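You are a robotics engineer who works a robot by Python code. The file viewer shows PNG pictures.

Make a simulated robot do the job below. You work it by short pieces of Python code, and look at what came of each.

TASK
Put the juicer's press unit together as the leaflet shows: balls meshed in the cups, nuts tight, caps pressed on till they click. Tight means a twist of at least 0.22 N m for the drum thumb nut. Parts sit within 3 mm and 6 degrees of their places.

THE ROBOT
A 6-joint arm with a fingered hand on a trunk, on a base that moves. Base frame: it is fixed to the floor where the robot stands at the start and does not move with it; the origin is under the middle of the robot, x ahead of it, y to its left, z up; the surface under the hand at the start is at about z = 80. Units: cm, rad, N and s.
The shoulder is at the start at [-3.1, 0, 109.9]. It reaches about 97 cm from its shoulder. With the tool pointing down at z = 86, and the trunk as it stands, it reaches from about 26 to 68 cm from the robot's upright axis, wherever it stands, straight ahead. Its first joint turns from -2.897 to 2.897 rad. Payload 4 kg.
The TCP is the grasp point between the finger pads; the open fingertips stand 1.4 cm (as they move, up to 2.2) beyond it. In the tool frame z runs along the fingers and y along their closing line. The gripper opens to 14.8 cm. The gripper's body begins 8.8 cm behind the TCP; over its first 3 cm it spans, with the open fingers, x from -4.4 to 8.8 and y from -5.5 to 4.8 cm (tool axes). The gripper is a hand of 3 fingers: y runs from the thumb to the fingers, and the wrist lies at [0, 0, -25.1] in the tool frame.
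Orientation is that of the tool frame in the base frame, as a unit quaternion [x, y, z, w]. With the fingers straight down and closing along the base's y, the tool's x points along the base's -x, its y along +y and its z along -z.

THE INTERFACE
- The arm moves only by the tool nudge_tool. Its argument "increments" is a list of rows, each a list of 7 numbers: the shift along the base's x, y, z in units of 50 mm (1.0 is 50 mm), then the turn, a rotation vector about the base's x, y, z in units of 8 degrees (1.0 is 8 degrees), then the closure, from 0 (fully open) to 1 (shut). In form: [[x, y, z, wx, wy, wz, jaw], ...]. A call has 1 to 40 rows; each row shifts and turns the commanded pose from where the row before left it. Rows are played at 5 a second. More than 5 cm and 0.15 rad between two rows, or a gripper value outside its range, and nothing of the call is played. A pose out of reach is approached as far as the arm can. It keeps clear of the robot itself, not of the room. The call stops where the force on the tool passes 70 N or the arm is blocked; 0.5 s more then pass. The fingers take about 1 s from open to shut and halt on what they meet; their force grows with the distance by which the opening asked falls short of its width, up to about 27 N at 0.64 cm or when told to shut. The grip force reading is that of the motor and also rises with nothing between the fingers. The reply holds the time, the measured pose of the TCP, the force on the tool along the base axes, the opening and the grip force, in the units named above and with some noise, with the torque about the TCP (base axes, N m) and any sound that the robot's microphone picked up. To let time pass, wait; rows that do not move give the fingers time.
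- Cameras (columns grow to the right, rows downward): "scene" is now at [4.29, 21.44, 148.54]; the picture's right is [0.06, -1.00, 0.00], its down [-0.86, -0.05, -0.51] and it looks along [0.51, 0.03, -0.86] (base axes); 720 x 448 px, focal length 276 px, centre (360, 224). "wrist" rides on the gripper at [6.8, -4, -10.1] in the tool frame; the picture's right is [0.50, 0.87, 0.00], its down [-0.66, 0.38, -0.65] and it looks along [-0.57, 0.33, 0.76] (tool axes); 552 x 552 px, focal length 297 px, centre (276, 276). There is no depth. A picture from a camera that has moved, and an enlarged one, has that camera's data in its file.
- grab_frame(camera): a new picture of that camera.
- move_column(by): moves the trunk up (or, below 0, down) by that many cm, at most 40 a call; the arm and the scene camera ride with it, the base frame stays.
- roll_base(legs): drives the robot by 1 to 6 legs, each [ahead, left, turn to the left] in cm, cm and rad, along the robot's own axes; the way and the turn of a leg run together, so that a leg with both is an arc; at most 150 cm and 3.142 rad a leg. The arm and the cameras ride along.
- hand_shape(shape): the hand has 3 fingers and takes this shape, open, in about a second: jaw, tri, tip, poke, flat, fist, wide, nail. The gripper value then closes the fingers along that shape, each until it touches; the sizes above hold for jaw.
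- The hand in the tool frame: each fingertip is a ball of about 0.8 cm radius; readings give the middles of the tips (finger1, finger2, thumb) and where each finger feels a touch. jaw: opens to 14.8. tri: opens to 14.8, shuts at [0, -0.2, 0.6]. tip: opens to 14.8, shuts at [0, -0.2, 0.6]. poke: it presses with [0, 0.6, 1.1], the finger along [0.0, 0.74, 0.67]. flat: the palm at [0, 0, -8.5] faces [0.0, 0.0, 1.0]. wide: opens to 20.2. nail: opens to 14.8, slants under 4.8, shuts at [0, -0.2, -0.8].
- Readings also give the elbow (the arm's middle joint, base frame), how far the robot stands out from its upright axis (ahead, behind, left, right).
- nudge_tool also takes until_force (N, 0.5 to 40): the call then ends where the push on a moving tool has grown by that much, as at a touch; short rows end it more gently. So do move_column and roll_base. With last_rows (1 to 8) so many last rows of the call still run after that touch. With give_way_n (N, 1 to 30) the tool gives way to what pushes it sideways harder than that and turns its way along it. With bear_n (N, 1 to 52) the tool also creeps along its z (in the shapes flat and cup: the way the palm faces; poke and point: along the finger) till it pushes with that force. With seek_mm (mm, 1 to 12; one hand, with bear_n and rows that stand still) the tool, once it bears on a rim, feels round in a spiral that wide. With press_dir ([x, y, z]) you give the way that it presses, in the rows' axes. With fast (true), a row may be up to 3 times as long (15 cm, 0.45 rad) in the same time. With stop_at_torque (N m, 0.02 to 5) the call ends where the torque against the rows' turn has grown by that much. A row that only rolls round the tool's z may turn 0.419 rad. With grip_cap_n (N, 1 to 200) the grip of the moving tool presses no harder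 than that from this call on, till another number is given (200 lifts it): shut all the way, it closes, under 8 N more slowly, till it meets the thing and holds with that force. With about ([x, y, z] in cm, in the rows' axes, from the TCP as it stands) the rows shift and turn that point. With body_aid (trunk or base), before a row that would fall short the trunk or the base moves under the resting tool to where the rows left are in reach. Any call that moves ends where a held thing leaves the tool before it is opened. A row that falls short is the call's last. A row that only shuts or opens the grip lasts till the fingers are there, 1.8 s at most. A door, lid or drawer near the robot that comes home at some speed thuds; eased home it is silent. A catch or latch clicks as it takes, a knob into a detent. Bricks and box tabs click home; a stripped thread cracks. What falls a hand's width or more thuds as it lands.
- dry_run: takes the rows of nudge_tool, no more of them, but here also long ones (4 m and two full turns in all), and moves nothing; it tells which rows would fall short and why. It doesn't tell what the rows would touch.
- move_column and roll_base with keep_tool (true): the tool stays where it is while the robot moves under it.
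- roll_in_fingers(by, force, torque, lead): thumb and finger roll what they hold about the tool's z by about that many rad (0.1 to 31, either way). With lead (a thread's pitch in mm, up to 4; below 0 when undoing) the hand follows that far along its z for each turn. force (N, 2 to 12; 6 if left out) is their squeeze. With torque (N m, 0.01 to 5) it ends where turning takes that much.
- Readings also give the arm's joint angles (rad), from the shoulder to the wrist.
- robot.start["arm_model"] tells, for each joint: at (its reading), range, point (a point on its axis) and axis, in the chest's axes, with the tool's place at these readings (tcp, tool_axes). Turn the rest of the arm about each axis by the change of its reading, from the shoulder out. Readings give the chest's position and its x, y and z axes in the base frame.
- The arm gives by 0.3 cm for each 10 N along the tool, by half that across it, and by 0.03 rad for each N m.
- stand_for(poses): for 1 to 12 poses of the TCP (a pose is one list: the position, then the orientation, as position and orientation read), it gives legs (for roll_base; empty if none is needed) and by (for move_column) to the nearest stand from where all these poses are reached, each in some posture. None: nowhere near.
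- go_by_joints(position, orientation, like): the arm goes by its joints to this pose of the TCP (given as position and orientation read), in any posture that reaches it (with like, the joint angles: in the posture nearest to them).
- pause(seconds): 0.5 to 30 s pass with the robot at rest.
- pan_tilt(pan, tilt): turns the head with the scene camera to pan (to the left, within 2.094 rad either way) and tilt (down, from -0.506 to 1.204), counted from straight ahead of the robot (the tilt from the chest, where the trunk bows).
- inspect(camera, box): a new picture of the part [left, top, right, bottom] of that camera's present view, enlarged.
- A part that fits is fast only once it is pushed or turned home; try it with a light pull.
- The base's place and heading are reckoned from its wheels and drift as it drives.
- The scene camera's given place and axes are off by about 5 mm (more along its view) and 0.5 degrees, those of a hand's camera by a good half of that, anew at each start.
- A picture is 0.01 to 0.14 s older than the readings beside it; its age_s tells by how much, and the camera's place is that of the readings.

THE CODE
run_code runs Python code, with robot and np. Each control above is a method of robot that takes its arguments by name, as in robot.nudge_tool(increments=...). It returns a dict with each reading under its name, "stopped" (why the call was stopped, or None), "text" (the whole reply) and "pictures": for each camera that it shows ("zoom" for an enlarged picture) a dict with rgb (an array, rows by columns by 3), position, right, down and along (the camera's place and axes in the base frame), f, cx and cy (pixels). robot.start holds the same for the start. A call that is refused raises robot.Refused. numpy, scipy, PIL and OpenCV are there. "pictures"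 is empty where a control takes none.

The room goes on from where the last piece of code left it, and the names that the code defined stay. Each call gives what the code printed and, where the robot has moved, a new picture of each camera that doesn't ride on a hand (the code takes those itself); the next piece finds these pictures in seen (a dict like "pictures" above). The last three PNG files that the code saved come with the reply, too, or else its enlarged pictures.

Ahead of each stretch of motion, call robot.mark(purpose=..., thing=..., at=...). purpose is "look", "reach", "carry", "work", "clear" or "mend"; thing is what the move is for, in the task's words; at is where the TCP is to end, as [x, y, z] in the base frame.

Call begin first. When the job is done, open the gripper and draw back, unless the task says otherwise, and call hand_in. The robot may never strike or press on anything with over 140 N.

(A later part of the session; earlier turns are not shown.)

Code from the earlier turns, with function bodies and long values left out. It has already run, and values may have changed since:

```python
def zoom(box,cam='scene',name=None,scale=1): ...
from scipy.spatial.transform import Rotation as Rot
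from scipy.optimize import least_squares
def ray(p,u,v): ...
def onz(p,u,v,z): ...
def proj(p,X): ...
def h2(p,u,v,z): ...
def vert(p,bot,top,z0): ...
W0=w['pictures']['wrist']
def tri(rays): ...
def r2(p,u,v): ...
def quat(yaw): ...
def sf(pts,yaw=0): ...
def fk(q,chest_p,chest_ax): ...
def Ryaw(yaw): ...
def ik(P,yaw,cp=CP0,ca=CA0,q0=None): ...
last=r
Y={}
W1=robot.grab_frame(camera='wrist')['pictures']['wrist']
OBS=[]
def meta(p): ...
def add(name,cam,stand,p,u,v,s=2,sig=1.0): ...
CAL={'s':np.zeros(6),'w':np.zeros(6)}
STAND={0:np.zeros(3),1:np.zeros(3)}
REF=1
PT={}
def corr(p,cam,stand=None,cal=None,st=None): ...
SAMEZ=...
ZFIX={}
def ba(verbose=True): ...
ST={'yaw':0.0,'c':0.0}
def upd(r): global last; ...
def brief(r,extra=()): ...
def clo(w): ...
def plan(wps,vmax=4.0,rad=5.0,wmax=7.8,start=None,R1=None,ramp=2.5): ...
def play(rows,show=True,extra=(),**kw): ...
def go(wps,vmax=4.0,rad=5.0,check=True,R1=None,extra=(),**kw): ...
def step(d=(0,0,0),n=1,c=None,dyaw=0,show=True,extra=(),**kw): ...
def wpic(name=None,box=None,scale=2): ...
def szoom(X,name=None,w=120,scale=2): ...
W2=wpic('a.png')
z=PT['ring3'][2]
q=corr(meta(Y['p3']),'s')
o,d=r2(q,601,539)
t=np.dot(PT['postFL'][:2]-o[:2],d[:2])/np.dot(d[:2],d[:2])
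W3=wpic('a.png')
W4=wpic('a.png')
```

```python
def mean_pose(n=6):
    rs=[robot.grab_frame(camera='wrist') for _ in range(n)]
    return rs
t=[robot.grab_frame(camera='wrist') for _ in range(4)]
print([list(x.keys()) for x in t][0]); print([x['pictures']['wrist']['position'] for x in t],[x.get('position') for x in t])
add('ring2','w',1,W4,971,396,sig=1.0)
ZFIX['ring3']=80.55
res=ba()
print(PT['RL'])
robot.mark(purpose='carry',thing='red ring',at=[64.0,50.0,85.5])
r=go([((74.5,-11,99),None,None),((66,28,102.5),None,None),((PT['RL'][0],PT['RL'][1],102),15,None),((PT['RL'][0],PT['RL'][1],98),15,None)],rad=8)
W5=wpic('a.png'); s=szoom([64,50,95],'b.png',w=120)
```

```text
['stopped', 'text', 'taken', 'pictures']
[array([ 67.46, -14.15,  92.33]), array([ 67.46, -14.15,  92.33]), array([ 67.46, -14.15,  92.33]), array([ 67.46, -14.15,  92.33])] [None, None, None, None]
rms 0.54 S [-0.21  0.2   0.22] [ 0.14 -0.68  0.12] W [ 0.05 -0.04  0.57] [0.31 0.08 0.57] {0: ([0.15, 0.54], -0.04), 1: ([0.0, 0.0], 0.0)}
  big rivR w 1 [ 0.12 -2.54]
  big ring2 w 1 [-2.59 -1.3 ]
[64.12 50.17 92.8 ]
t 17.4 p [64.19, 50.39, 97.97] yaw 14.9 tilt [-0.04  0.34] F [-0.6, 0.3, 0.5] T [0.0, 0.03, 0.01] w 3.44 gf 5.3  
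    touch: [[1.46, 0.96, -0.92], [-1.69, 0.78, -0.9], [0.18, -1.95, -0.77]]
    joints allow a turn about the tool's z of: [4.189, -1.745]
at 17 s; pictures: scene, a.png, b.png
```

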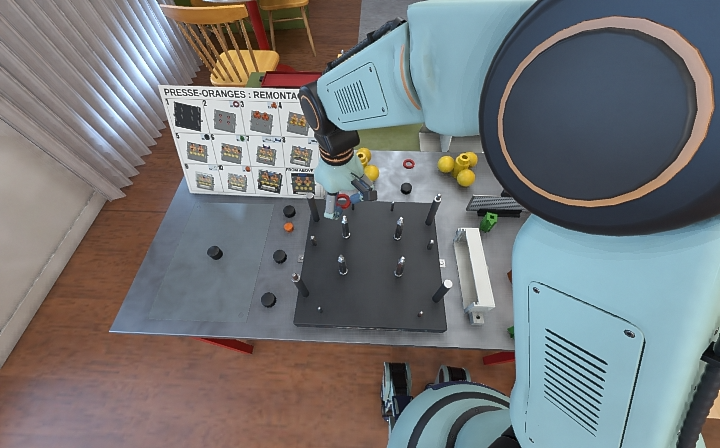

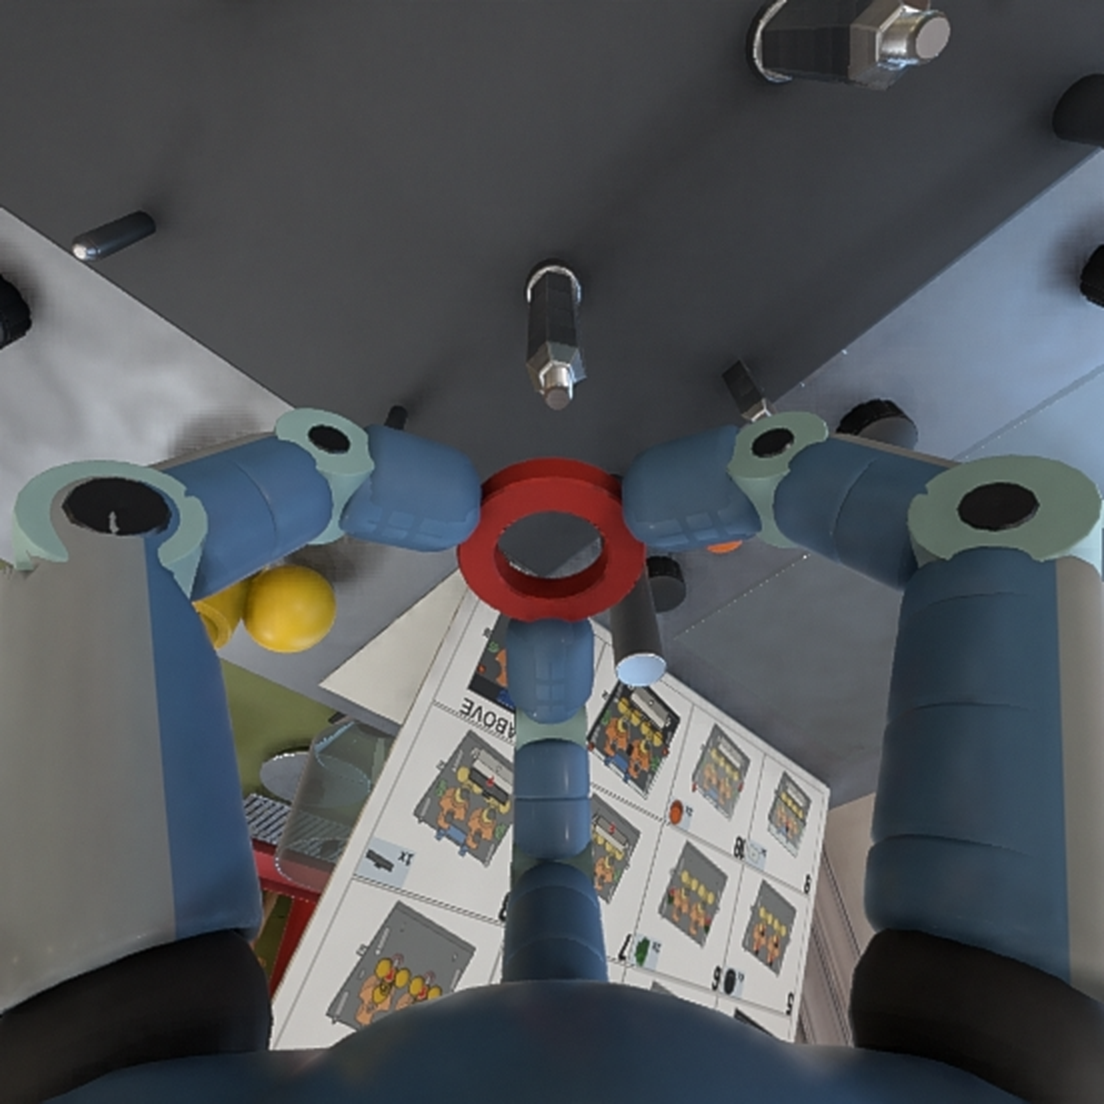

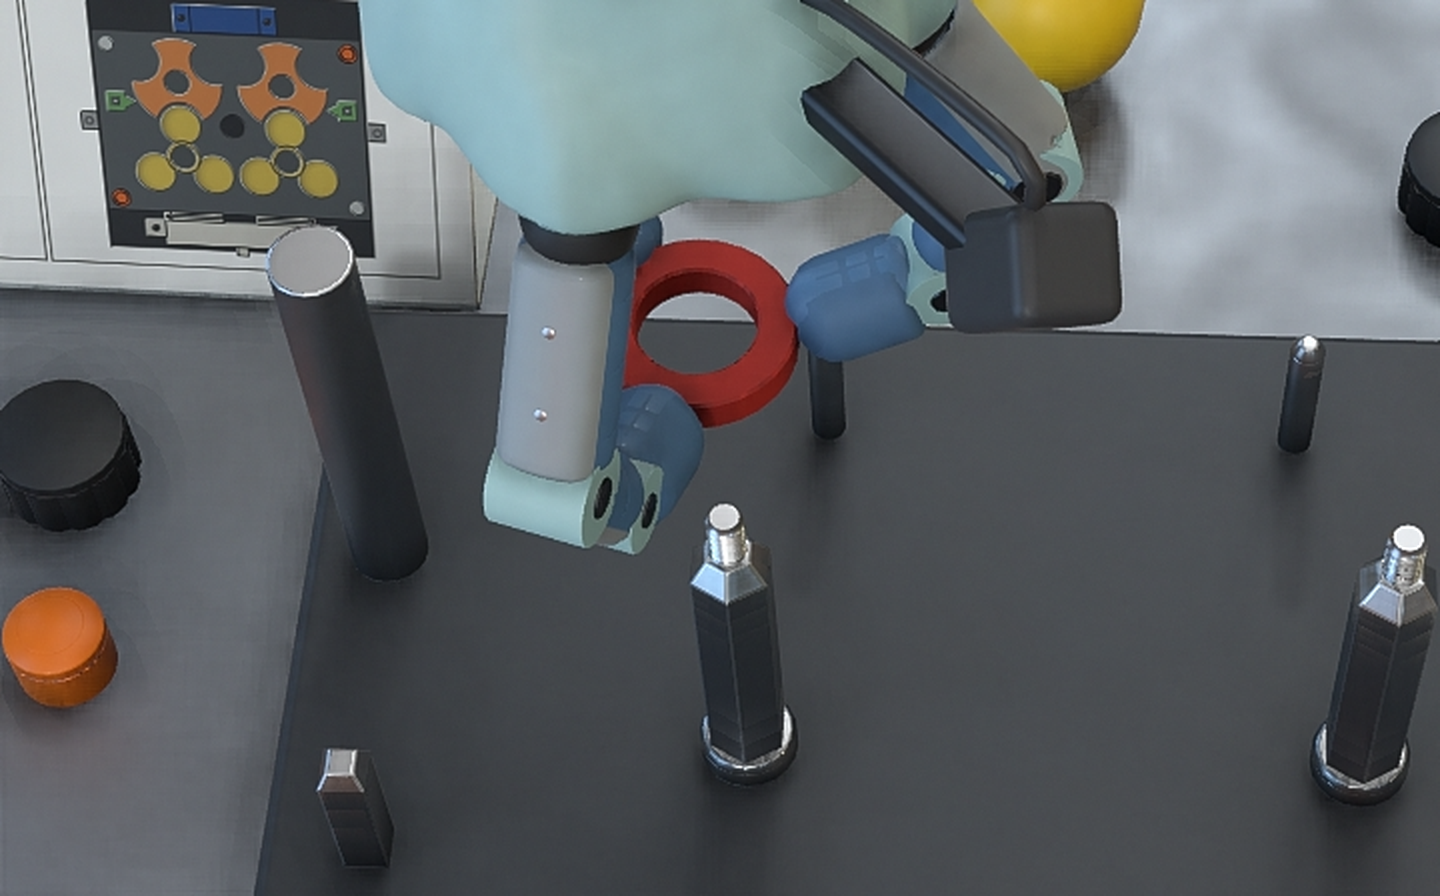

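```python
for W,t in [(W0,[36.12,-18.59,113.29]),(W1,[60.81,3.06,113.37]),(W2,[75.35,-11.82,88.94]),(W3,[74.97,-11.5,79.94]),(W4,[74.92,-11.6,82.19]),(W5,[64.19,50.39,97.97])]:
    Rm=np.stack([W['right'],W['down'],W['along']],1); print((Rm.T@(np.array(t)-W['position'])).round(3))
print(last['orientation'],W5['right'].tolist())
add('RL','w',1,W5,558,397,sig=0.8);add('FL','w',1,W5,932,37,sig=1.2);add('pinBR','w',1,W5,80,252,sig=0.8);add('postRL','w',1,W5,640,668,sig=0.8)
add('held1','w',1,W5,551,555,sig=0.8);add('held1','s',1,s,696,321)
for n,u,v in [('RL',724,516),('RR',1408,538),('postRL',310,261),('sqL',341,762)]: add(n,'s',1,s,u,v)
res=ba()
for n in ['RL','RR','FL','FR','held1','ring2','ring3','ring4','ring1']: print(n,PT[n])
print(last['position'],last['fingertips'])
```

```text
[-0.01 -0.81 12.72]
[ 0.   -0.81 12.67]
[ 0.05 -0.73 12.75]
[-0.02 -0.76 12.73]
[-0.16 -0.64 12.83]
[ 0.13 -0.55 12.71]
[-0.13, 0.991, 0.003, 0.0] [-0.7063, 0.7079, 0.0056]
rms 0.55 S [-0.16  0.64 -0.  ] [ 0.15 -0.75 -0.13] W [ 0.08 -0.14  0.41] [0.41 0.28 0.37] {0: ([0.23, 0.42], -0.03), 1: ([0.0, 0.0], 0.0)}
  big rivR w 1 [ 0.05 -2.68]
  big ring2 w 1 [-2.71 -1.53]
RL [63.65 50.19 92.73]
RR [63.93 36.65 92.73]
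FL [53.51 49.99 92.72]
FR [53.78 36.47 92.73]
held1 [64.26 50.43 98.49]
ring2 [69.76 -4.11 80.6 ]
ring3 [ 74.85 -11.44  80.56]
ring4 [ 63.41 -12.5   80.57]
ring1 [93.23 32.34 80.57]
[64.19, 50.39, 97.97] [[2.09, 1.21, -0.87], [-2.16, 1.22, -0.85], [-0.01, -2.46, -0.8]]
at 17 s; pictures: none, as the robot has not moved
```

```python
def nrm(p,u,v): return np.array([(u/2-p['cx'])/p['f'],(v/2-p['cy'])/p['f']])*1646.7
print(nrm(Y['p1'],708,376),nrm(s,724,516),Y['p1']['position'],s['position'],Y['p1']['along'].tolist(),s['along'].tolist(),seen['scene']['position'])
print(nrm(Y['p1'],1388,397),nrm(s,1408,538))
g=robot.grab_frame(camera='wrist');print(g['text'],g['taken'],g['pictures']['wrist']['position'].tolist(),W5['position'].tolist())
d=robot.dry_run(increments=[[0,0,0,0,0,0,1]]);print(d['text'],d.keys())
print(last['text'])
print(fk(last['joint angles'],last['chest position'],last['chest axes'])[0])
```

```text
[-95.6 -45. ] [-93.59 -43.81] [ 29.19  43.45 148.55] [ 29.32  43.57 148.53] [0.5108, 0.0281, -0.8592] [0.5101, 0.0276, -0.8596] [ 29.32  43.57 148.53]
[244.4 -34.5] [246.91 -32.85]
taken  [58.71, 44.66, 107.92] [58.71, 44.66, 107.92]
every row is in reach
fingertips at the last pose, as now bent (base frame): [[61.8, 50.8, 98.8], [65.9, 51.9, 98.9], [64.8, 47.8, 98.8]] dict_keys(['stopped', 'text', 'every row is in reach', 'fingertips at the last pose, as now bent (base frame)', 'pictures'])
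time_s: 17.4
position: [64.19, 50.39, 97.97]
orientation: [-0.13, 0.991, 0.003, 0.0]
contact_force: [-0.6, 0.3, 0.5]
wrist_torque: [0.0, 0.03, 0.01]
grip_width: 3.44
grip_force: 5.3
shape: nail
fingertips: [[2.09, 1.21, -0.87], [-2.16, 1.22, -0.85], [-0.01, -2.46, -0.8]]
touch: [[1.46, 0.96, -0.92], [-1.69, 0.78, -0.9], [0.18, -1.95, -0.77]]
joint angles: [-0.621, 0.368, 0.0, 1.731, -0.105, 0.918, -1.161]
elbow: [40.49, 32.13, 140.89]
joints allow a turn about the tool's z of: [4.189, -1.745]
trunk travel left (down, up): [-25.1, 6.6]
robot x, y, heading: [24.71, 22.18, -0.007]
stands out: [45.1, 29.2, 34.6, 26.0]
chest position: [18.82, 22.14, 110.51]
chest axes: [[0.9881, -0.0094, -0.1533], [0.0095, 1.0, -0.0001], [0.1533, -0.0014, 0.9882]]
head pan, tilt: [0.065, 1.035]
[64.18 50.25 98.1 ]
at 17 s; pictures: scene
```

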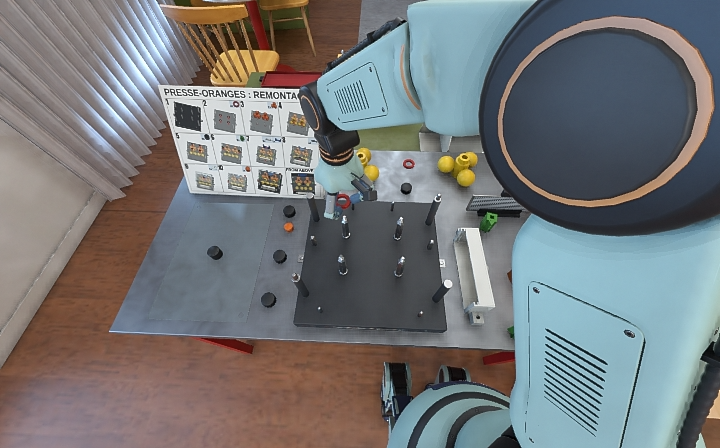

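```python
NUI={}
from scipy.sparse import lil_matrix
def vkey(cam,p): return (cam,)+tuple(np.round(p['position'],2))
def ba(verbose=True):
    names=sorted({o[0] for o in OBS})
    for n in names:
        if n not in PT:
            rs=[ray(corr(o[3],o[1],o[2]),o[4],o[5]) for o in OBS if o[0]==n]
            PT[n]=tri(rs)[0] if len(rs)>1 else rs[0][0]+rs[0][1]*20
    sts=[s for s in STAND if s!=REF]; vks=sorted({vkey(o[1],o[3]) for o in OBS}); vi={k:i for i,k in enumerate(vks)}
    x0=np.r_[CAL['s'],CAL['w'],np.ravel([STAND[s] for s in sts]),np.ravel([PT[n] for n in names]),np.ravel([NUI.get(k,np.zeros(3)) for k in vks])]
    ni={n:i for i,n in enumerate(names)};o0=12+3*len(sts);o1=o0+3*len(names)
    RM=[]
    for o in OBS:
        U,_,Vt=np.linalg.svd(np.stack([o[3]['right'],o[3]['down'],o[3]['along']],1));RM.append(U@Vt)
    RM=np.array(RM);PO=np.array([o[3]['position'] for o in OBS]);isw=np.array([o[1]=='w' for o in OBS]).astype(int)
    si=np.array([sts.index(o[2]) if o[2]!=REF else len(sts) for o in OBS]);pi=np.array([ni[o[0]] for o in OBS]);vv=np.array([vi[vkey(o[1],o[3])] for o in OBS])
    F=np.array([o[3]['f'] for o in OBS]);UV=np.array([[o[4]-o[3]['cx'],o[5]-o[3]['cy']] for o in OBS]);SG=np.array([o[6] for o in OBS]);c=np.array([55,30,0.])
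    vs=np.array([0.07 if k[0]=='w' else 0.04 for k in vks])
    def f(x):
        cal=x[:12].reshape(2,6);st=np.vstack([x[12:o0].reshape(-1,3),np.zeros(3)]);P=x[o0:o1].reshape(-1,3);N=x[o1:].reshape(-1,3)
        X=P[pi]-c-np.c_[st[si,:2],np.zeros(len(si))];a=st[si,2];ca,sa=np.cos(a),np.sin(a)
        X=np.c_[ca*X[:,0]+sa*X[:,1],-sa*X[:,0]+ca*X[:,1],X[:,2]]+c-PO-N[vv]
        Xc=np.einsum('nij,ni->nj',RM,X)-cal[isw,:3];Xc=np.einsum('nij,ni->nj',Rot.from_rotvec(cal[:,3:]).as_matrix()[isw],Xc)
        res=(F[:,None]*Xc[:,:2]/Xc[:,2:]-UV)/SG[:,None]
        pr=np.r_[x[:3]/[.4,.4,.7],x[3:6]/.008,x[6:9]/[.2,.2,.35],x[9:12]/.005,np.ravel(st[:-1]/[1,1,.02]),np.ravel(N/vs[:,None])]
        zz=[(P[ni[a],2]-P[ni[g[0]],2])/.03 for g in SAMEZ for a in g[1:] if a in ni and g[0] in ni]+[(P[ni[a],2]-z)/.08 for a,z in ZFIX.items() if a in ni]
        hh=[(P[ni[a],:2]-xy)/.07 for a,xy in XYFIX.items() if a in ni]
        return np.r_[res.ravel(),pr,zz,np.ravel(hh)]
    s=least_squares(f,x0,x_scale='jac',loss='soft_l1',f_scale=2,max_nfev=40);x=s.x
    CAL['s']=x[:6];CAL['w']=x[6:12];STAND[REF]=np.zeros(3)
    for i,k in enumerate(sts): STAND[k]=x[12+3*i:15+3*i]
    for n in names: PT[n]=x[o0+3*ni[n]:o0+3*ni[n]+3]
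    for k in vks: NUI[k]=x[o1+3*vi[k]:o1+3*vi[k]+3]
    res=f(x)[:2*len(OBS)].reshape(-1,2)
    if verbose:
        print('rms',np.sqrt((res**2).mean()).round(2),'S',CAL['s'][:3],np.degrees(CAL['s'][3:]),'W',CAL['w'][:3],np.degrees(CAL['w'][3:]),{k:(v[:2].round(2).tolist(),round(float(np.degrees(v[2])),2)) for k,v in STAND.items()})
        for o,e in zip(OBS,res):
            if np.linalg.norm(e)>2.5: print('  big',o[0],o[1],o[2],e)
    return res
XYFIX={'held1':np.array([64.16,50.22])}
res=ba()
for n in ['RL','RR','FL','FR','held1','ring2','ring3','ring4','ring1']: print(n,PT[n])
print({k:v.round(2) for k,v in NUI.items()}); print('offset',PT['RL']-PT['held1'])
```

```text
rms 0.29 S [-0.05  0.6  -0.02] [ 0.12 -0.71 -0.08] W [-0.01 -0.25  0.35] [0.34 0.23 0.27] {0: ([0.22, 0.45], -0.04), 1: ([0.0, 0.0], 0.0)}
RL [63.65 50.02 92.74]
RR [63.91 36.49 92.75]
FL [53.51 49.84 92.74]
FR [53.76 36.32 92.75]
held1 [64.18 50.23 98.6 ]
ring2 [69.68 -4.28 80.62]
ring3 [ 74.77 -11.57  80.6 ]
ring4 [ 63.32 -12.64  80.6 ]
ring1 [93.12 32.14 80.6 ]
{('s', np.float64(4.29), np.float64(21.44), np.float64(148.54)): array([-0.02,  0.01,  0.01]), ('s', np.float64(29.19), np.float64(43.45), np.float64(148.55)): array([ 0.01, -0.  , -0.01]), ('s', np.float64(29.32), np.float64(43.57), np.float64(148.53)): array([ 0.  , -0.01, -0.  ]), ('w', np.float64(29.45), np.float64(-22.44), np.float64(123.44)): array([ 0.05, -0.03, -0.  ]), ('w', np.float64(54.11), np.float64(-0.72), np.float64(123.47)): array([-0.13,  0.05, -0.05]), ('w', np.float64(58.71), np.float64(44.66), np.float64(107.92)): array([-0.  , -0.  ,  0.04]), ('w', np.float64(67.46), np.float64(-14.15), np.float64(92.33)): array([ 0.01, -0.06, -0.05]), ('w', np.float64(67.68), np.float64(-14.11), np.float64(90.07)): array([0.03, 0.01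, 0.03]), ('w', np.float64(68.06), np.float64(-14.51), np.float64(99.08)): array([-0.  ,  0.03,  0.01])}
offset [-0.54 -0.21 -5.85]
at 17 s; pictures: none, as the robot has not moved
```

```python
def cmdpos():
    R=Rot.from_quat(last['orientation']).as_matrix();off=R@np.mean(last['fingertips'],0);out=[]
    for e in (0,.025,.05,.075):
        d=robot.dry_run(increments=[[e/5,e/5,e/5,0,0,0,ST['c']]])
        out.append(np.mean(d['fingertips at the last pose, as now bent (base frame)'],0)-e-off)
    return np.mean(out,0)
def rel(wps,**kw):
    p=np.array(last['position']); return go([(p+np.array(d),y,c) for d,y,c in wps],**kw)
print(cmdpos())
r=rel([((-0.54,-0.21,-2.5),15,None),((-0.54,-0.21,-4.5),15,None)],vmax=2.5)
r=step((0,0,-7.9),n=16,until_force=3)
print(cmdpos())
W6=wpic('a.png'); s=szoom([64,50,88],'b.png',w=120)
```

```text
[64.12 50.2  97.98]
t 18.8 p [63.6, 50.06, 93.45] yaw 15.1 tilt [0.23 0.03] F [0.0, 0.2, 0.3] T [0.04, 0.01, 0.01] w 3.39 gf 4.8  
    touch: [[1.47, 0.87, -0.79], [-1.78, 0.88, -0.92], [0.13, -1.86, -0.77]]
    joints allow a turn about the tool's z of: [4.014, -1.745]
t 22.5 p [63.64, 49.86, 85.49] yaw 15.1 tilt [0.23 0.03] F [0.1, -0.1, -0.7] T [0.02, 0.01, 0.02] w 3.39 gf 5.1  
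    touch: [[1.49, 0.96, -0.82], [-1.68, 0.8, -0.95], [0.09, -1.93, -0.86]]
    joints allow a turn about the tool's z of: [4.014, -1.745]
[63.56 49.98 85.66]
at 22 s; pictures: scene, a.png, b.png
```

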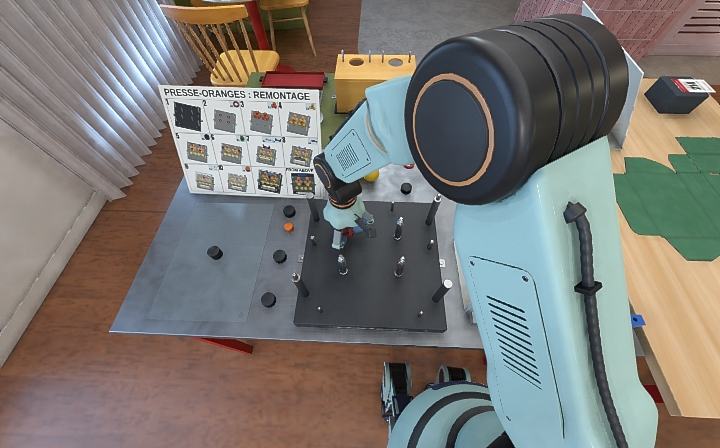

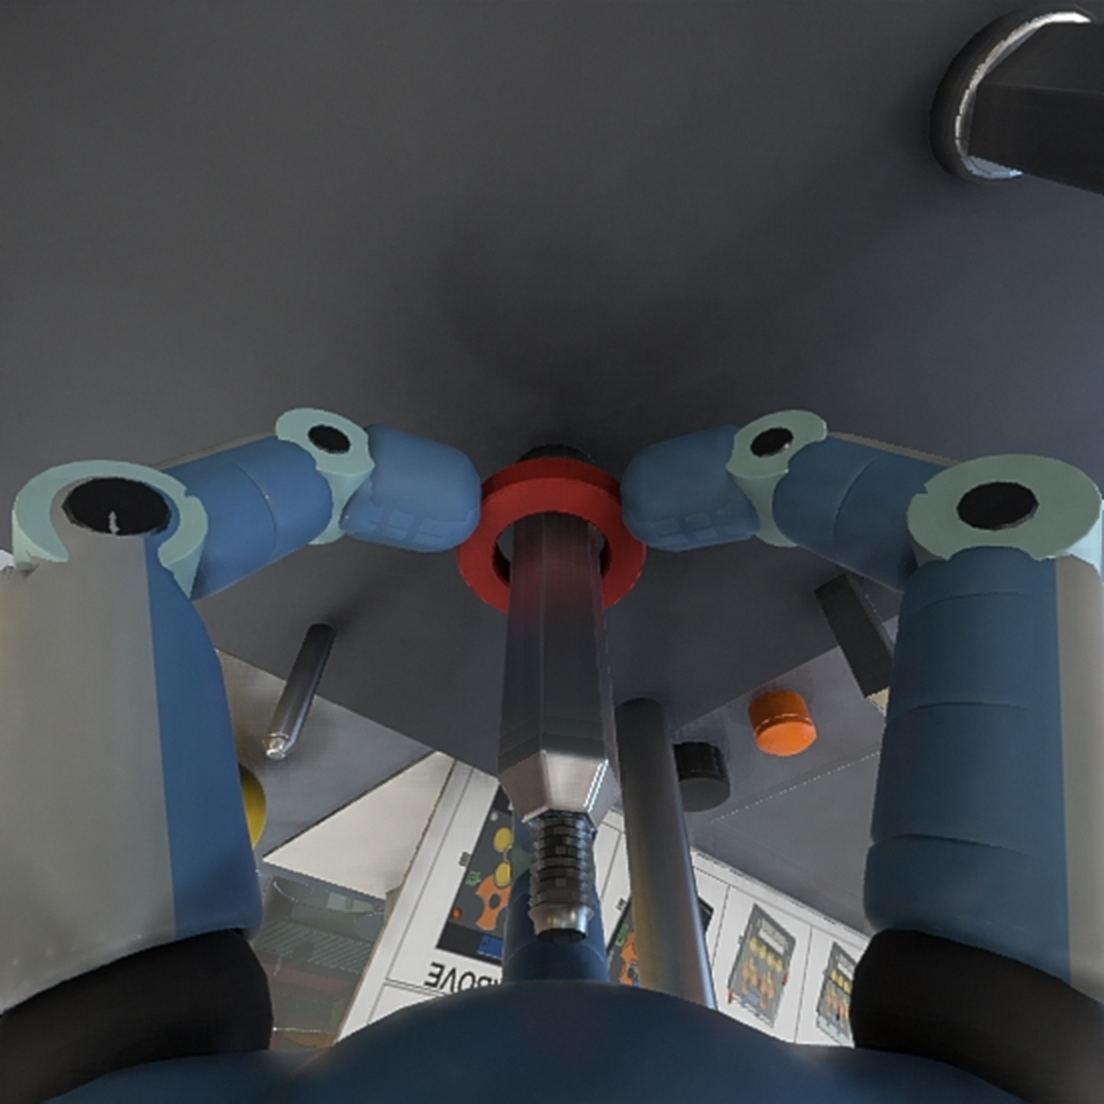

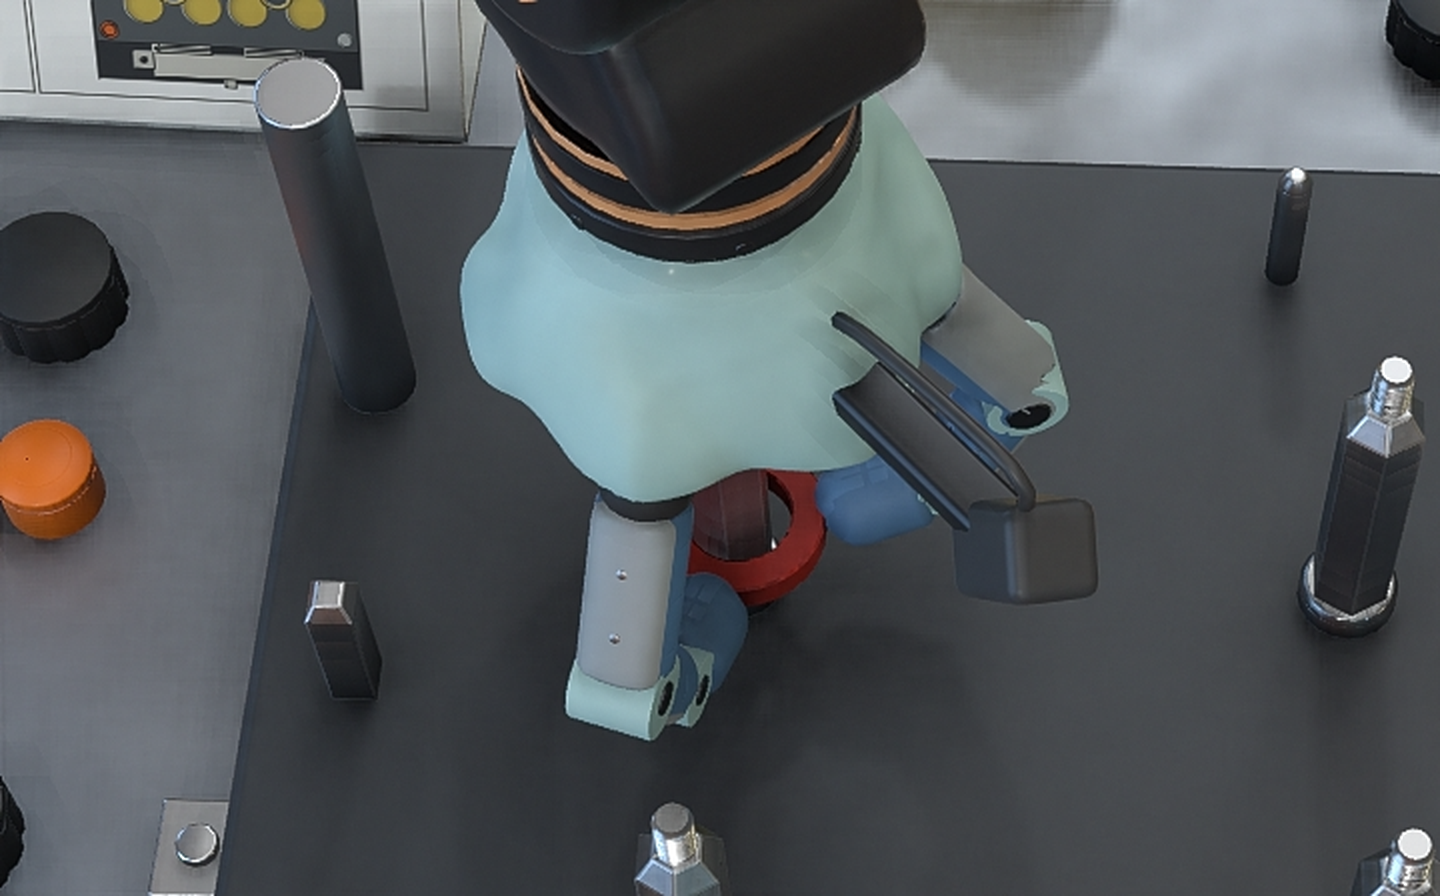

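```python
r=step((0.05,0.05,-0.8),n=2,until_force=3)
robot.mark(purpose='clear',thing='red ring',at=[63.6,50.0,97])
r=step(n=2,c=clo(4.8))
W7=wpic('a.png')
r=rel([((0,0,12),15,None)])
s=szoom([64,50,86],'b.png',w=120)
```

```text
t 23.4 p [63.66, 50.04, 84.73] yaw 15.1 tilt [0.23 0.03] F [-0.5, -0.3, 0.1] T [0.01, 0.01, 0.02] w 3.36 gf 5.1  
    touch: [[1.64, 0.73, -0.78], [-1.72, 0.79, -0.88], [0.09, -2.09, -0.75]]
    joints allow a turn about the tool's z of: [4.014, -1.745]
t 24.5 p [63.66, 50.04, 84.72] yaw 15.1 tilt [0.23 0.03] F [0.6, 0.1, -0.2] T [-0.03, 0.03, 0.01] w 4.86 gf 0.1  
    mean force: [-0.19, -0.12, 0.12]
    joints allow a turn about the tool's z of: [4.014, -1.745]
t 26.1 p [63.45, 50.12, 97.0] yaw 14.9 tilt [-0.03  0.23] F [-0.3, -0.3, 0.3] T [0.01, -0.01, -0.01] w 4.86 gf 0.1  
    joints allow a turn about the tool's z of: [4.014, -1.745]
at 26 s; pictures: scene, a.png, b.png
```

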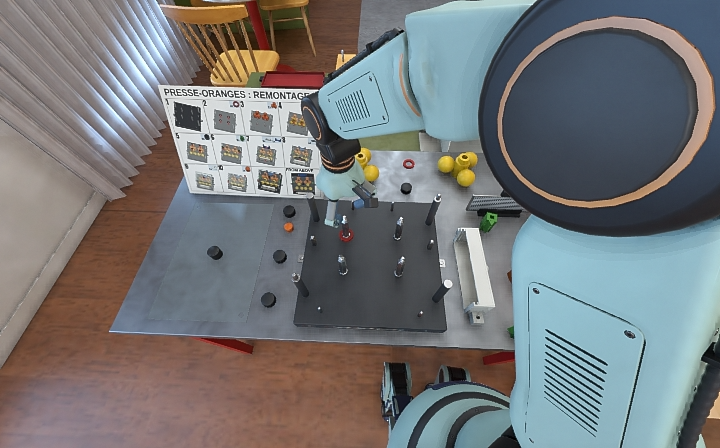

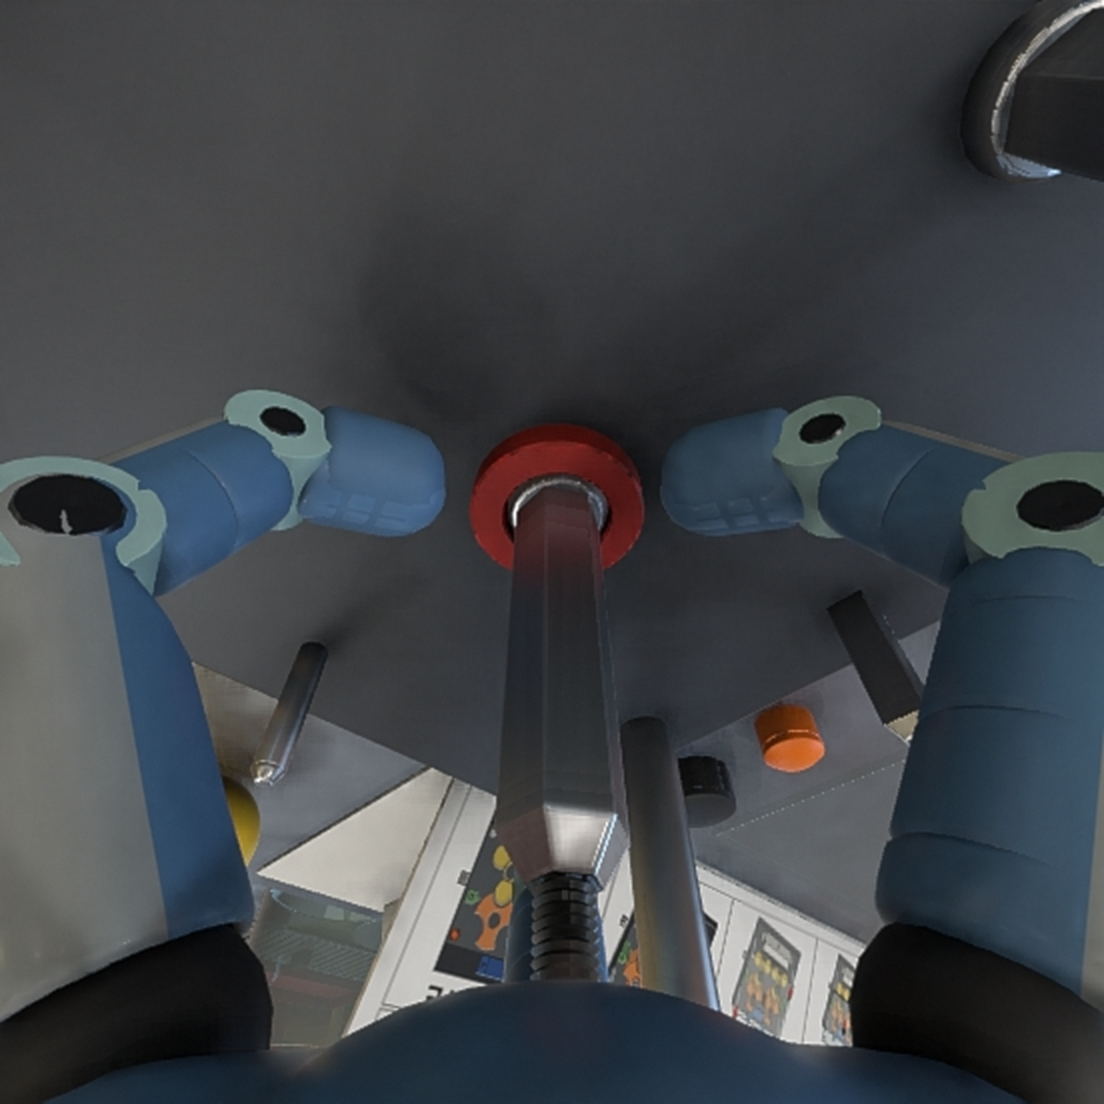

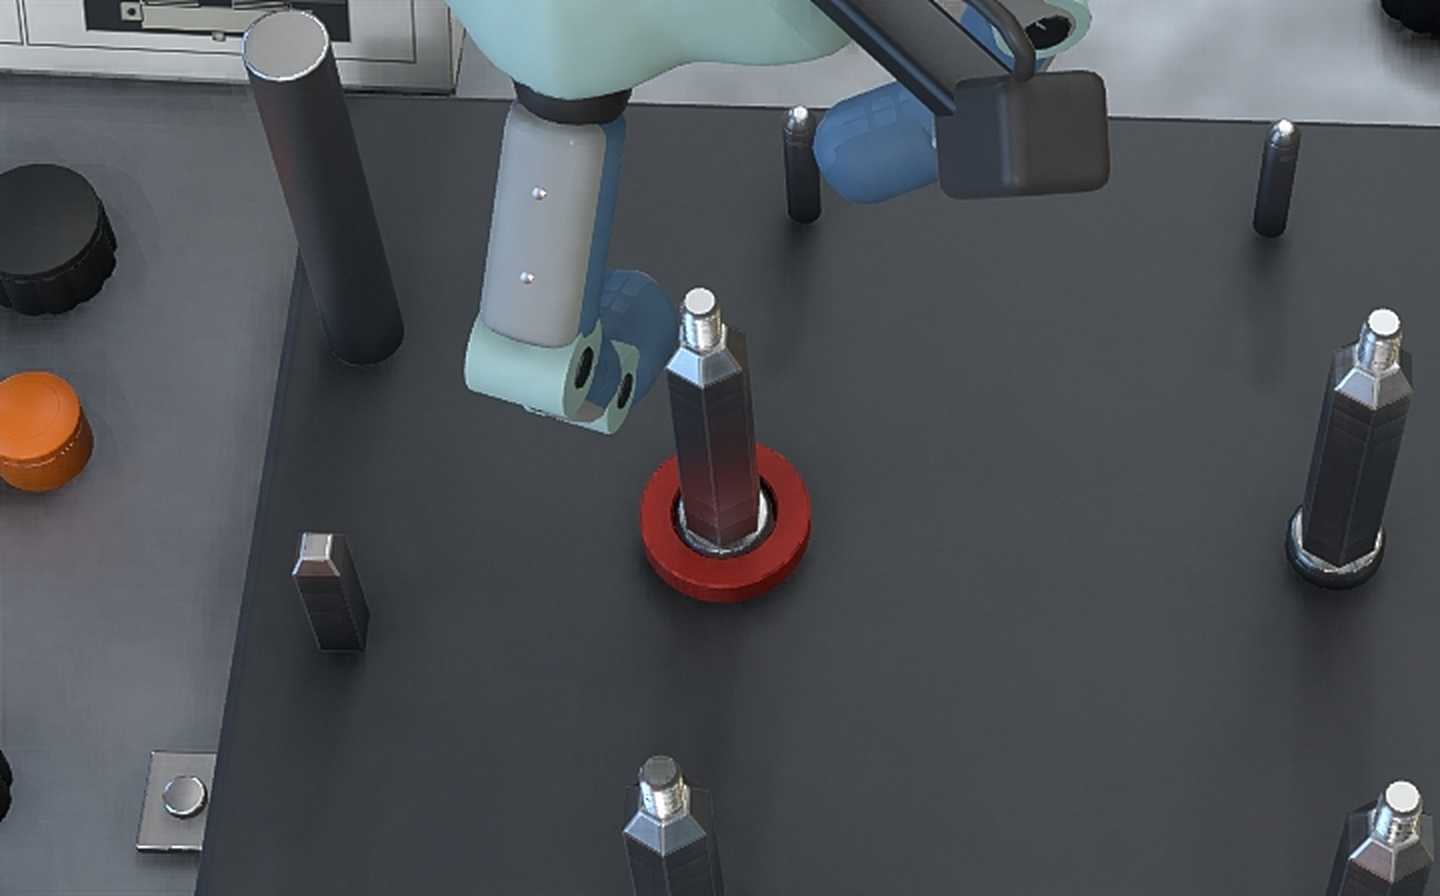

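```python
add('pinBL','w',1,W7,262,775,sig=0.8);add('pinBL','w',1,W6,276,749,sig=0.8)
add('ringRL','w',1,W7,558,510,sig=0.8);add('ringRL','s',1,s,725,512)
for n,u,v in [('RL',700,301),('RR',1384,323),('FL',661,768),('FR',1402,796),('postRL',286,45),('sqL',316,546)]: add(n,'s',1,s,u,v)
p=np.array(last['position']);print(robot.dry_run(increments=[np.r_[(np.array([93.1,32.1,80])-p)/5,0,0,0,ST['c']].tolist()])['text'])
robot.mark(purpose='reach',thing='red ring',at=[93.1,32.1,80])
r=upd(robot.roll_base(legs=[[2.5,2.0,0]]));brief(r,('robot x','chest','stands'))
A1=szoom([64,43,88],'a.png',w=120);A2=szoom([50,43,88],'b.png',w=180)
```

```text
every row is in reach
fingertips at the last pose, as now bent (base frame): [[90.1, 32.8, 80.6], [95.5, 34.3, 80.6], [94.1, 28.9, 80.6]]
t 27.5 p [65.91, 52.06, 96.9] yaw 14.9 tilt [-0.03  0.23] F [-0.1, -0.3, 0.2] T [-0.02, 0.0, 0.01] w 4.86 gf 0.1  
    robot x, y, heading: [27.57, 24.41, -0.004]
    stands out: [44.6, 29.2, 34.7, 26.0]
    chest position: [21.27, 24.19, 110.3]
    chest axes: [[0.9882, -0.0091, -0.153], [0.0092, 1.0, 0.0003], [0.153, -0.0017, 0.9882]]
at 27 s; pictures: scene, a.png, b.png
```

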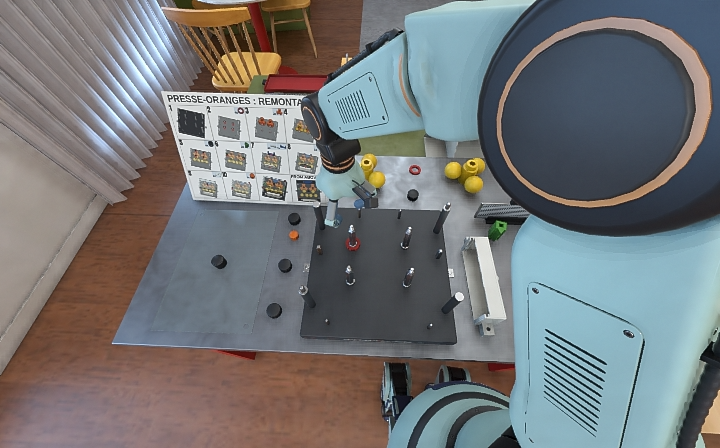

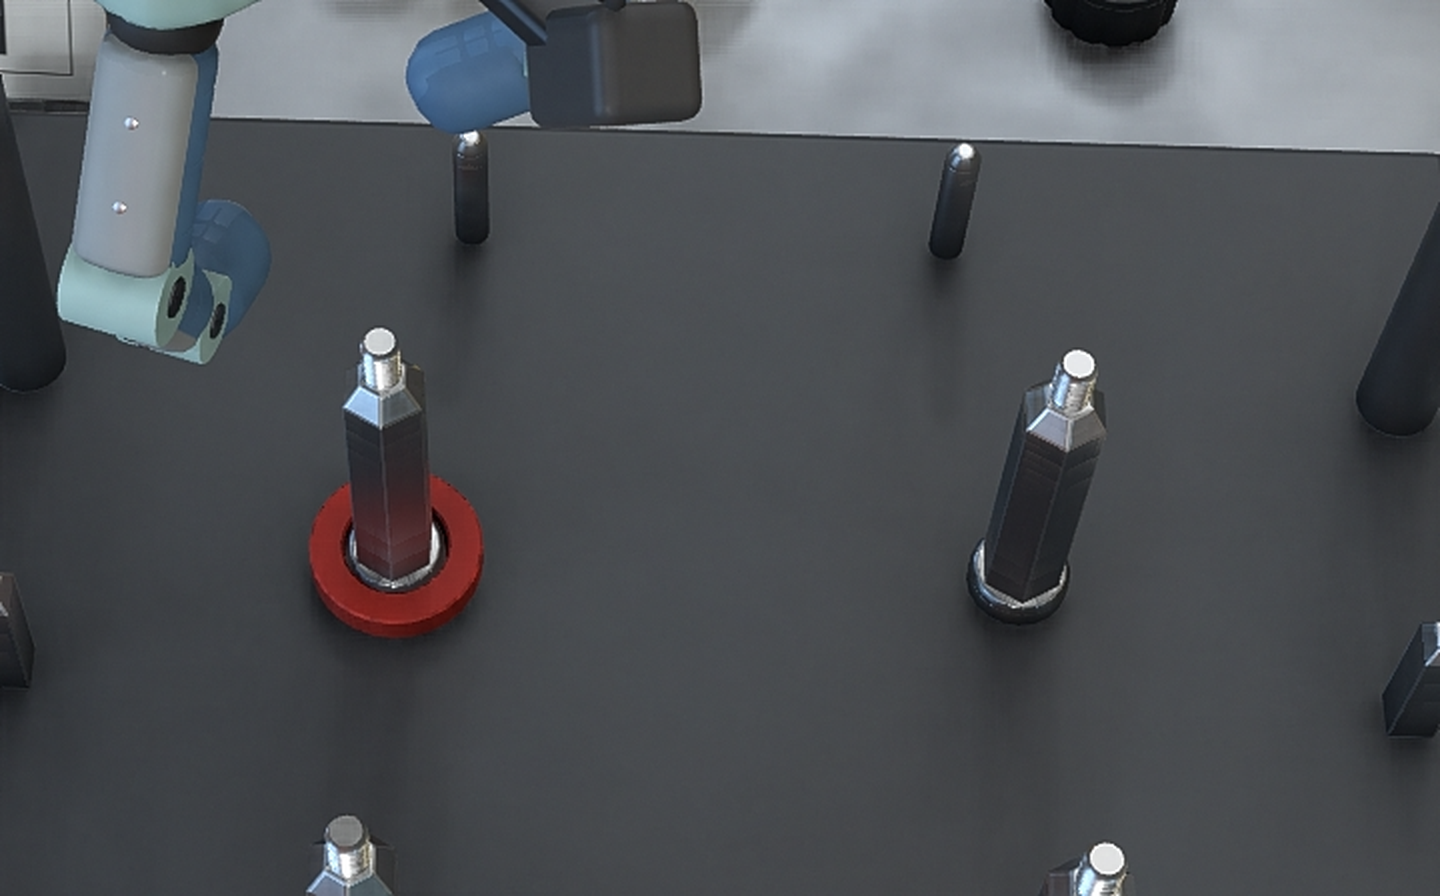

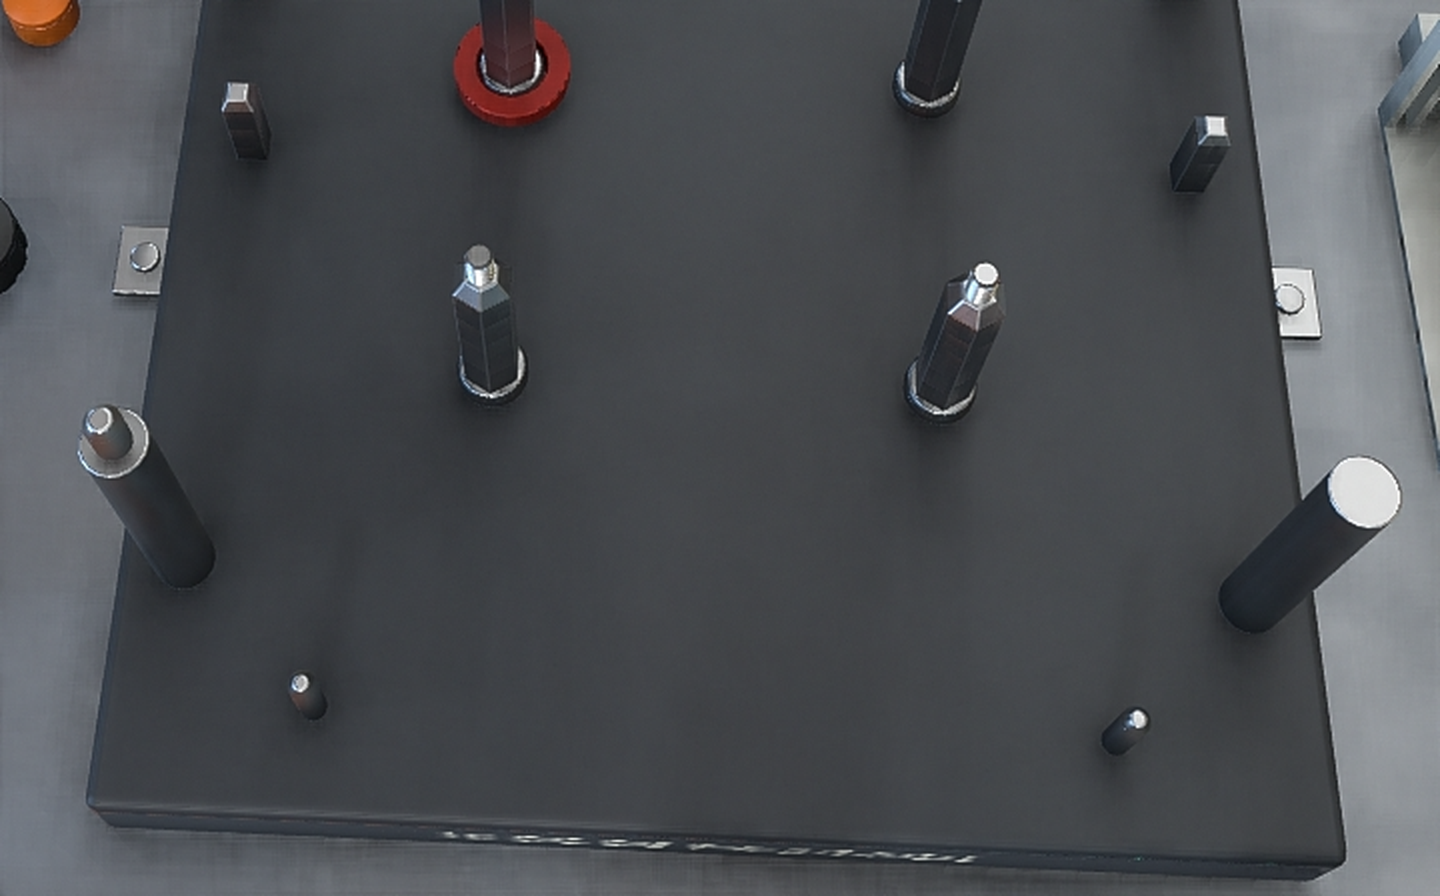

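```python
import inspect as _insp
def ba(verbose=True):
    names=sorted({o[0] for o in OBS})
    for n in names:
        if n not in PT:
            rs=[ray(corr(o[3],o[1],o[2]),o[4],o[5]) for o in OBS if o[0]==n]
            PT[n]=tri(rs)[0] if len(rs)>1 else rs[0][0]+rs[0][1]*20
    sts=[s for s in STAND if s!=REF]; vks=sorted({vkey(o[1],o[3]) for o in OBS}); vi={k:i for i,k in enumerate(vks)}
    x0=np.r_[CAL['s'],CAL['w'],np.ravel([STAND[s] for s in sts]),np.ravel([PT[n] for n in names]),np.ravel([NUI.get(k,np.zeros(3)) for k in vks])]
    ni={n:i for i,n in enumerate(names)};o0=12+3*len(sts);o1=o0+3*len(names)
    RM=[]
    for o in OBS:
        U,_,Vt=np.linalg.svd(np.stack([o[3]['right'],o[3]['down'],o[3]['along']],1));RM.append(U@Vt)
    RM=np.array(RM);PO=np.array([o[3]['position'] for o in OBS]);isw=np.array([o[1]=='w' for o in OBS]).astype(int)
    sidx=lambda k: sts.index(k) if k!=REF else len(sts)
    si=np.array([sidx(o[2]) for o in OBS]);pi=np.array([ni[o[0]] for o in OBS]);vv=np.array([vi[vkey(o[1],o[3])] for o in OBS])
    F=np.array([o[3]['f'] for o in OBS]);UV=np.array([[o[4]-o[3]['cx'],o[5]-o[3]['cy']] for o in OBS]);SG=np.array([o[6] for o in OBS]);c=np.array([55,30,0.])
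    vs=np.array([0.07 if k[0]=='w' else 0.04 for k in vks])
    def tost(P,st):
        X=P-c-np.c_[st[:,:2],np.zeros(len(st))];ca,sa=np.cos(st[:,2]),np.sin(st[:,2])
        return np.c_[ca*X[:,0]+sa*X[:,1],-sa*X[:,0]+ca*X[:,1],X[:,2]]+c
    hi_=[ni[a] for a in XYFIX];hs=[sidx(v[1]) for v in XYFIX.values()];hx=np.array([v[0] for v in XYFIX.values()])
    za=np.array([[ni[a],ni[g[0]]] for g in SAMEZ for a in g[1:] if a in ni and g[0] in ni])
    def f(x):
        cal=x[:12].reshape(2,6);st=np.vstack([x[12:o0].reshape(-1,3),np.zeros(3)]);P=x[o0:o1].reshape(-1,3);N=x[o1:].reshape(-1,3)
        X=tost(P[pi],st[si])-PO-N[vv]
        Xc=np.einsum('nij,ni->nj',RM,X)-cal[isw,:3];Xc=np.einsum('nij,ni->nj',Rot.from_rotvec(cal[:,3:]).as_matrix()[isw],Xc)
        res=(F[:,None]*Xc[:,:2]/Xc[:,2:]-UV)/SG[:,None]
        pr=np.r_[x[:3]/[.4,.4,.7],x[3:6]/.008,x[6:9]/[.2,.2,.35],x[9:12]/.005,np.ravel(st[:-1]/[1,1,.02]),np.ravel(N/vs[:,None])]
        zz=np.r_[(P[za[:,0],2]-P[za[:,1],2])/.03,[(P[ni[a],2]-z)/.08 for a,z in ZFIX.items() if a in ni]]
        hh=(tost(P[hi_],st[hs])[:,:2]-hx)/.07
        return np.r_[res.ravel(),pr,zz,np.ravel(hh)]
    s=least_squares(f,x0,x_scale='jac',loss='soft_l1',f_scale=2,max_nfev=25);x=s.x
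    CAL['s']=x[:6];CAL['w']=x[6:12];STAND[REF]=np.zeros(3)
    for i,k in enumerate(sts): STAND[k]=x[12+3*i:15+3*i]
    for n in names: PT[n]=x[o0+3*ni[n]:o0+3*ni[n]+3]
    for k in vks: NUI[k]=x[o1+3*vi[k]:o1+3*vi[k]+3]
    res=f(x)[:2*len(OBS)].reshape(-1,2)
    if verbose:
        print('rms',np.sqrt((res**2).mean()).round(2),'S',CAL['s'][:3],np.degrees(CAL['s'][3:]),'W',CAL['w'][:3],np.degrees(CAL['w'][3:]),{k:(v[:2].round(2).tolist(),round(float(np.degrees(v[2])),2)) for k,v in STAND.items()})
        for o,e in zip(OBS,res):
            if np.linalg.norm(e)>2.5: print('  big',o[0],o[1],o[2],e)
    return res
XYFIX={'held1':(np.array([64.14,50.21]),1)}
STAND[2]=np.zeros(3);REF=2
for n,u,v in [('RL',379,341),('RR',1078,364),('FL',346,830),('FR',1107,858),('pinBR',965,150),('ringRL',395,549)]: add(n,'s',2,A1,u,v)
for n,u,v in [('FL',478,256),('FR',986,274),('postFL',99,419),('postFR',1364,492),('pinFL',300,682),('pinFR',1137,718),('sqL',236,92),('sqR',1215,125),('rivR',1289,297)]: add(n,'s',2,A2,u,v)
res=ba()
for n in ['RL','RR','FL','FR','ringRL','ring2','ring4','ring1']: print(n,PT[n])
robot.mark(purpose='reach',thing='red ring',at=[93.1,32.1,80])
P=PT['ring1']
r=go([((76,46,100),None,None),((P[0],P[1],96),-10,None),((P[0],P[1],85),-10,None)],rad=8)
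W8=wpic('a.png')
```

```text
rms 0.3 S [-0.01  0.64 -0.12] [ 0.12 -0.74 -0.08] W [-0.05 -0.28  0.29] [0.34 0.27 0.28] {0: ([0.21, 0.45], -0.01), 1: ([-0.0, 0.03], 0.02), 2: ([0.0, 0.0], 0.0)}
RL [63.59 50.05 92.77]
RR [63.84 36.5  92.77]
FL [53.44 49.85 92.77]
FR [53.69 36.32 92.77]
ringRL [63.47 50.   84.14]
ring2 [69.65 -4.28 80.62]
ring4 [ 63.29 -12.66  80.6 ]
ring1 [93.1  32.18 80.6 ]
t 30.4 p [93.26, 32.1, 84.97] yaw -9.9 tilt [-0.1   0.12] F [-0.7, 0.3, 0.1] T [0.0, 0.03, 0.01] w 4.86 gf 0.1  
    joints allow a turn about the tool's z of: [4.189, -1.745]
at 30 s; pictures: scene, a.png
```

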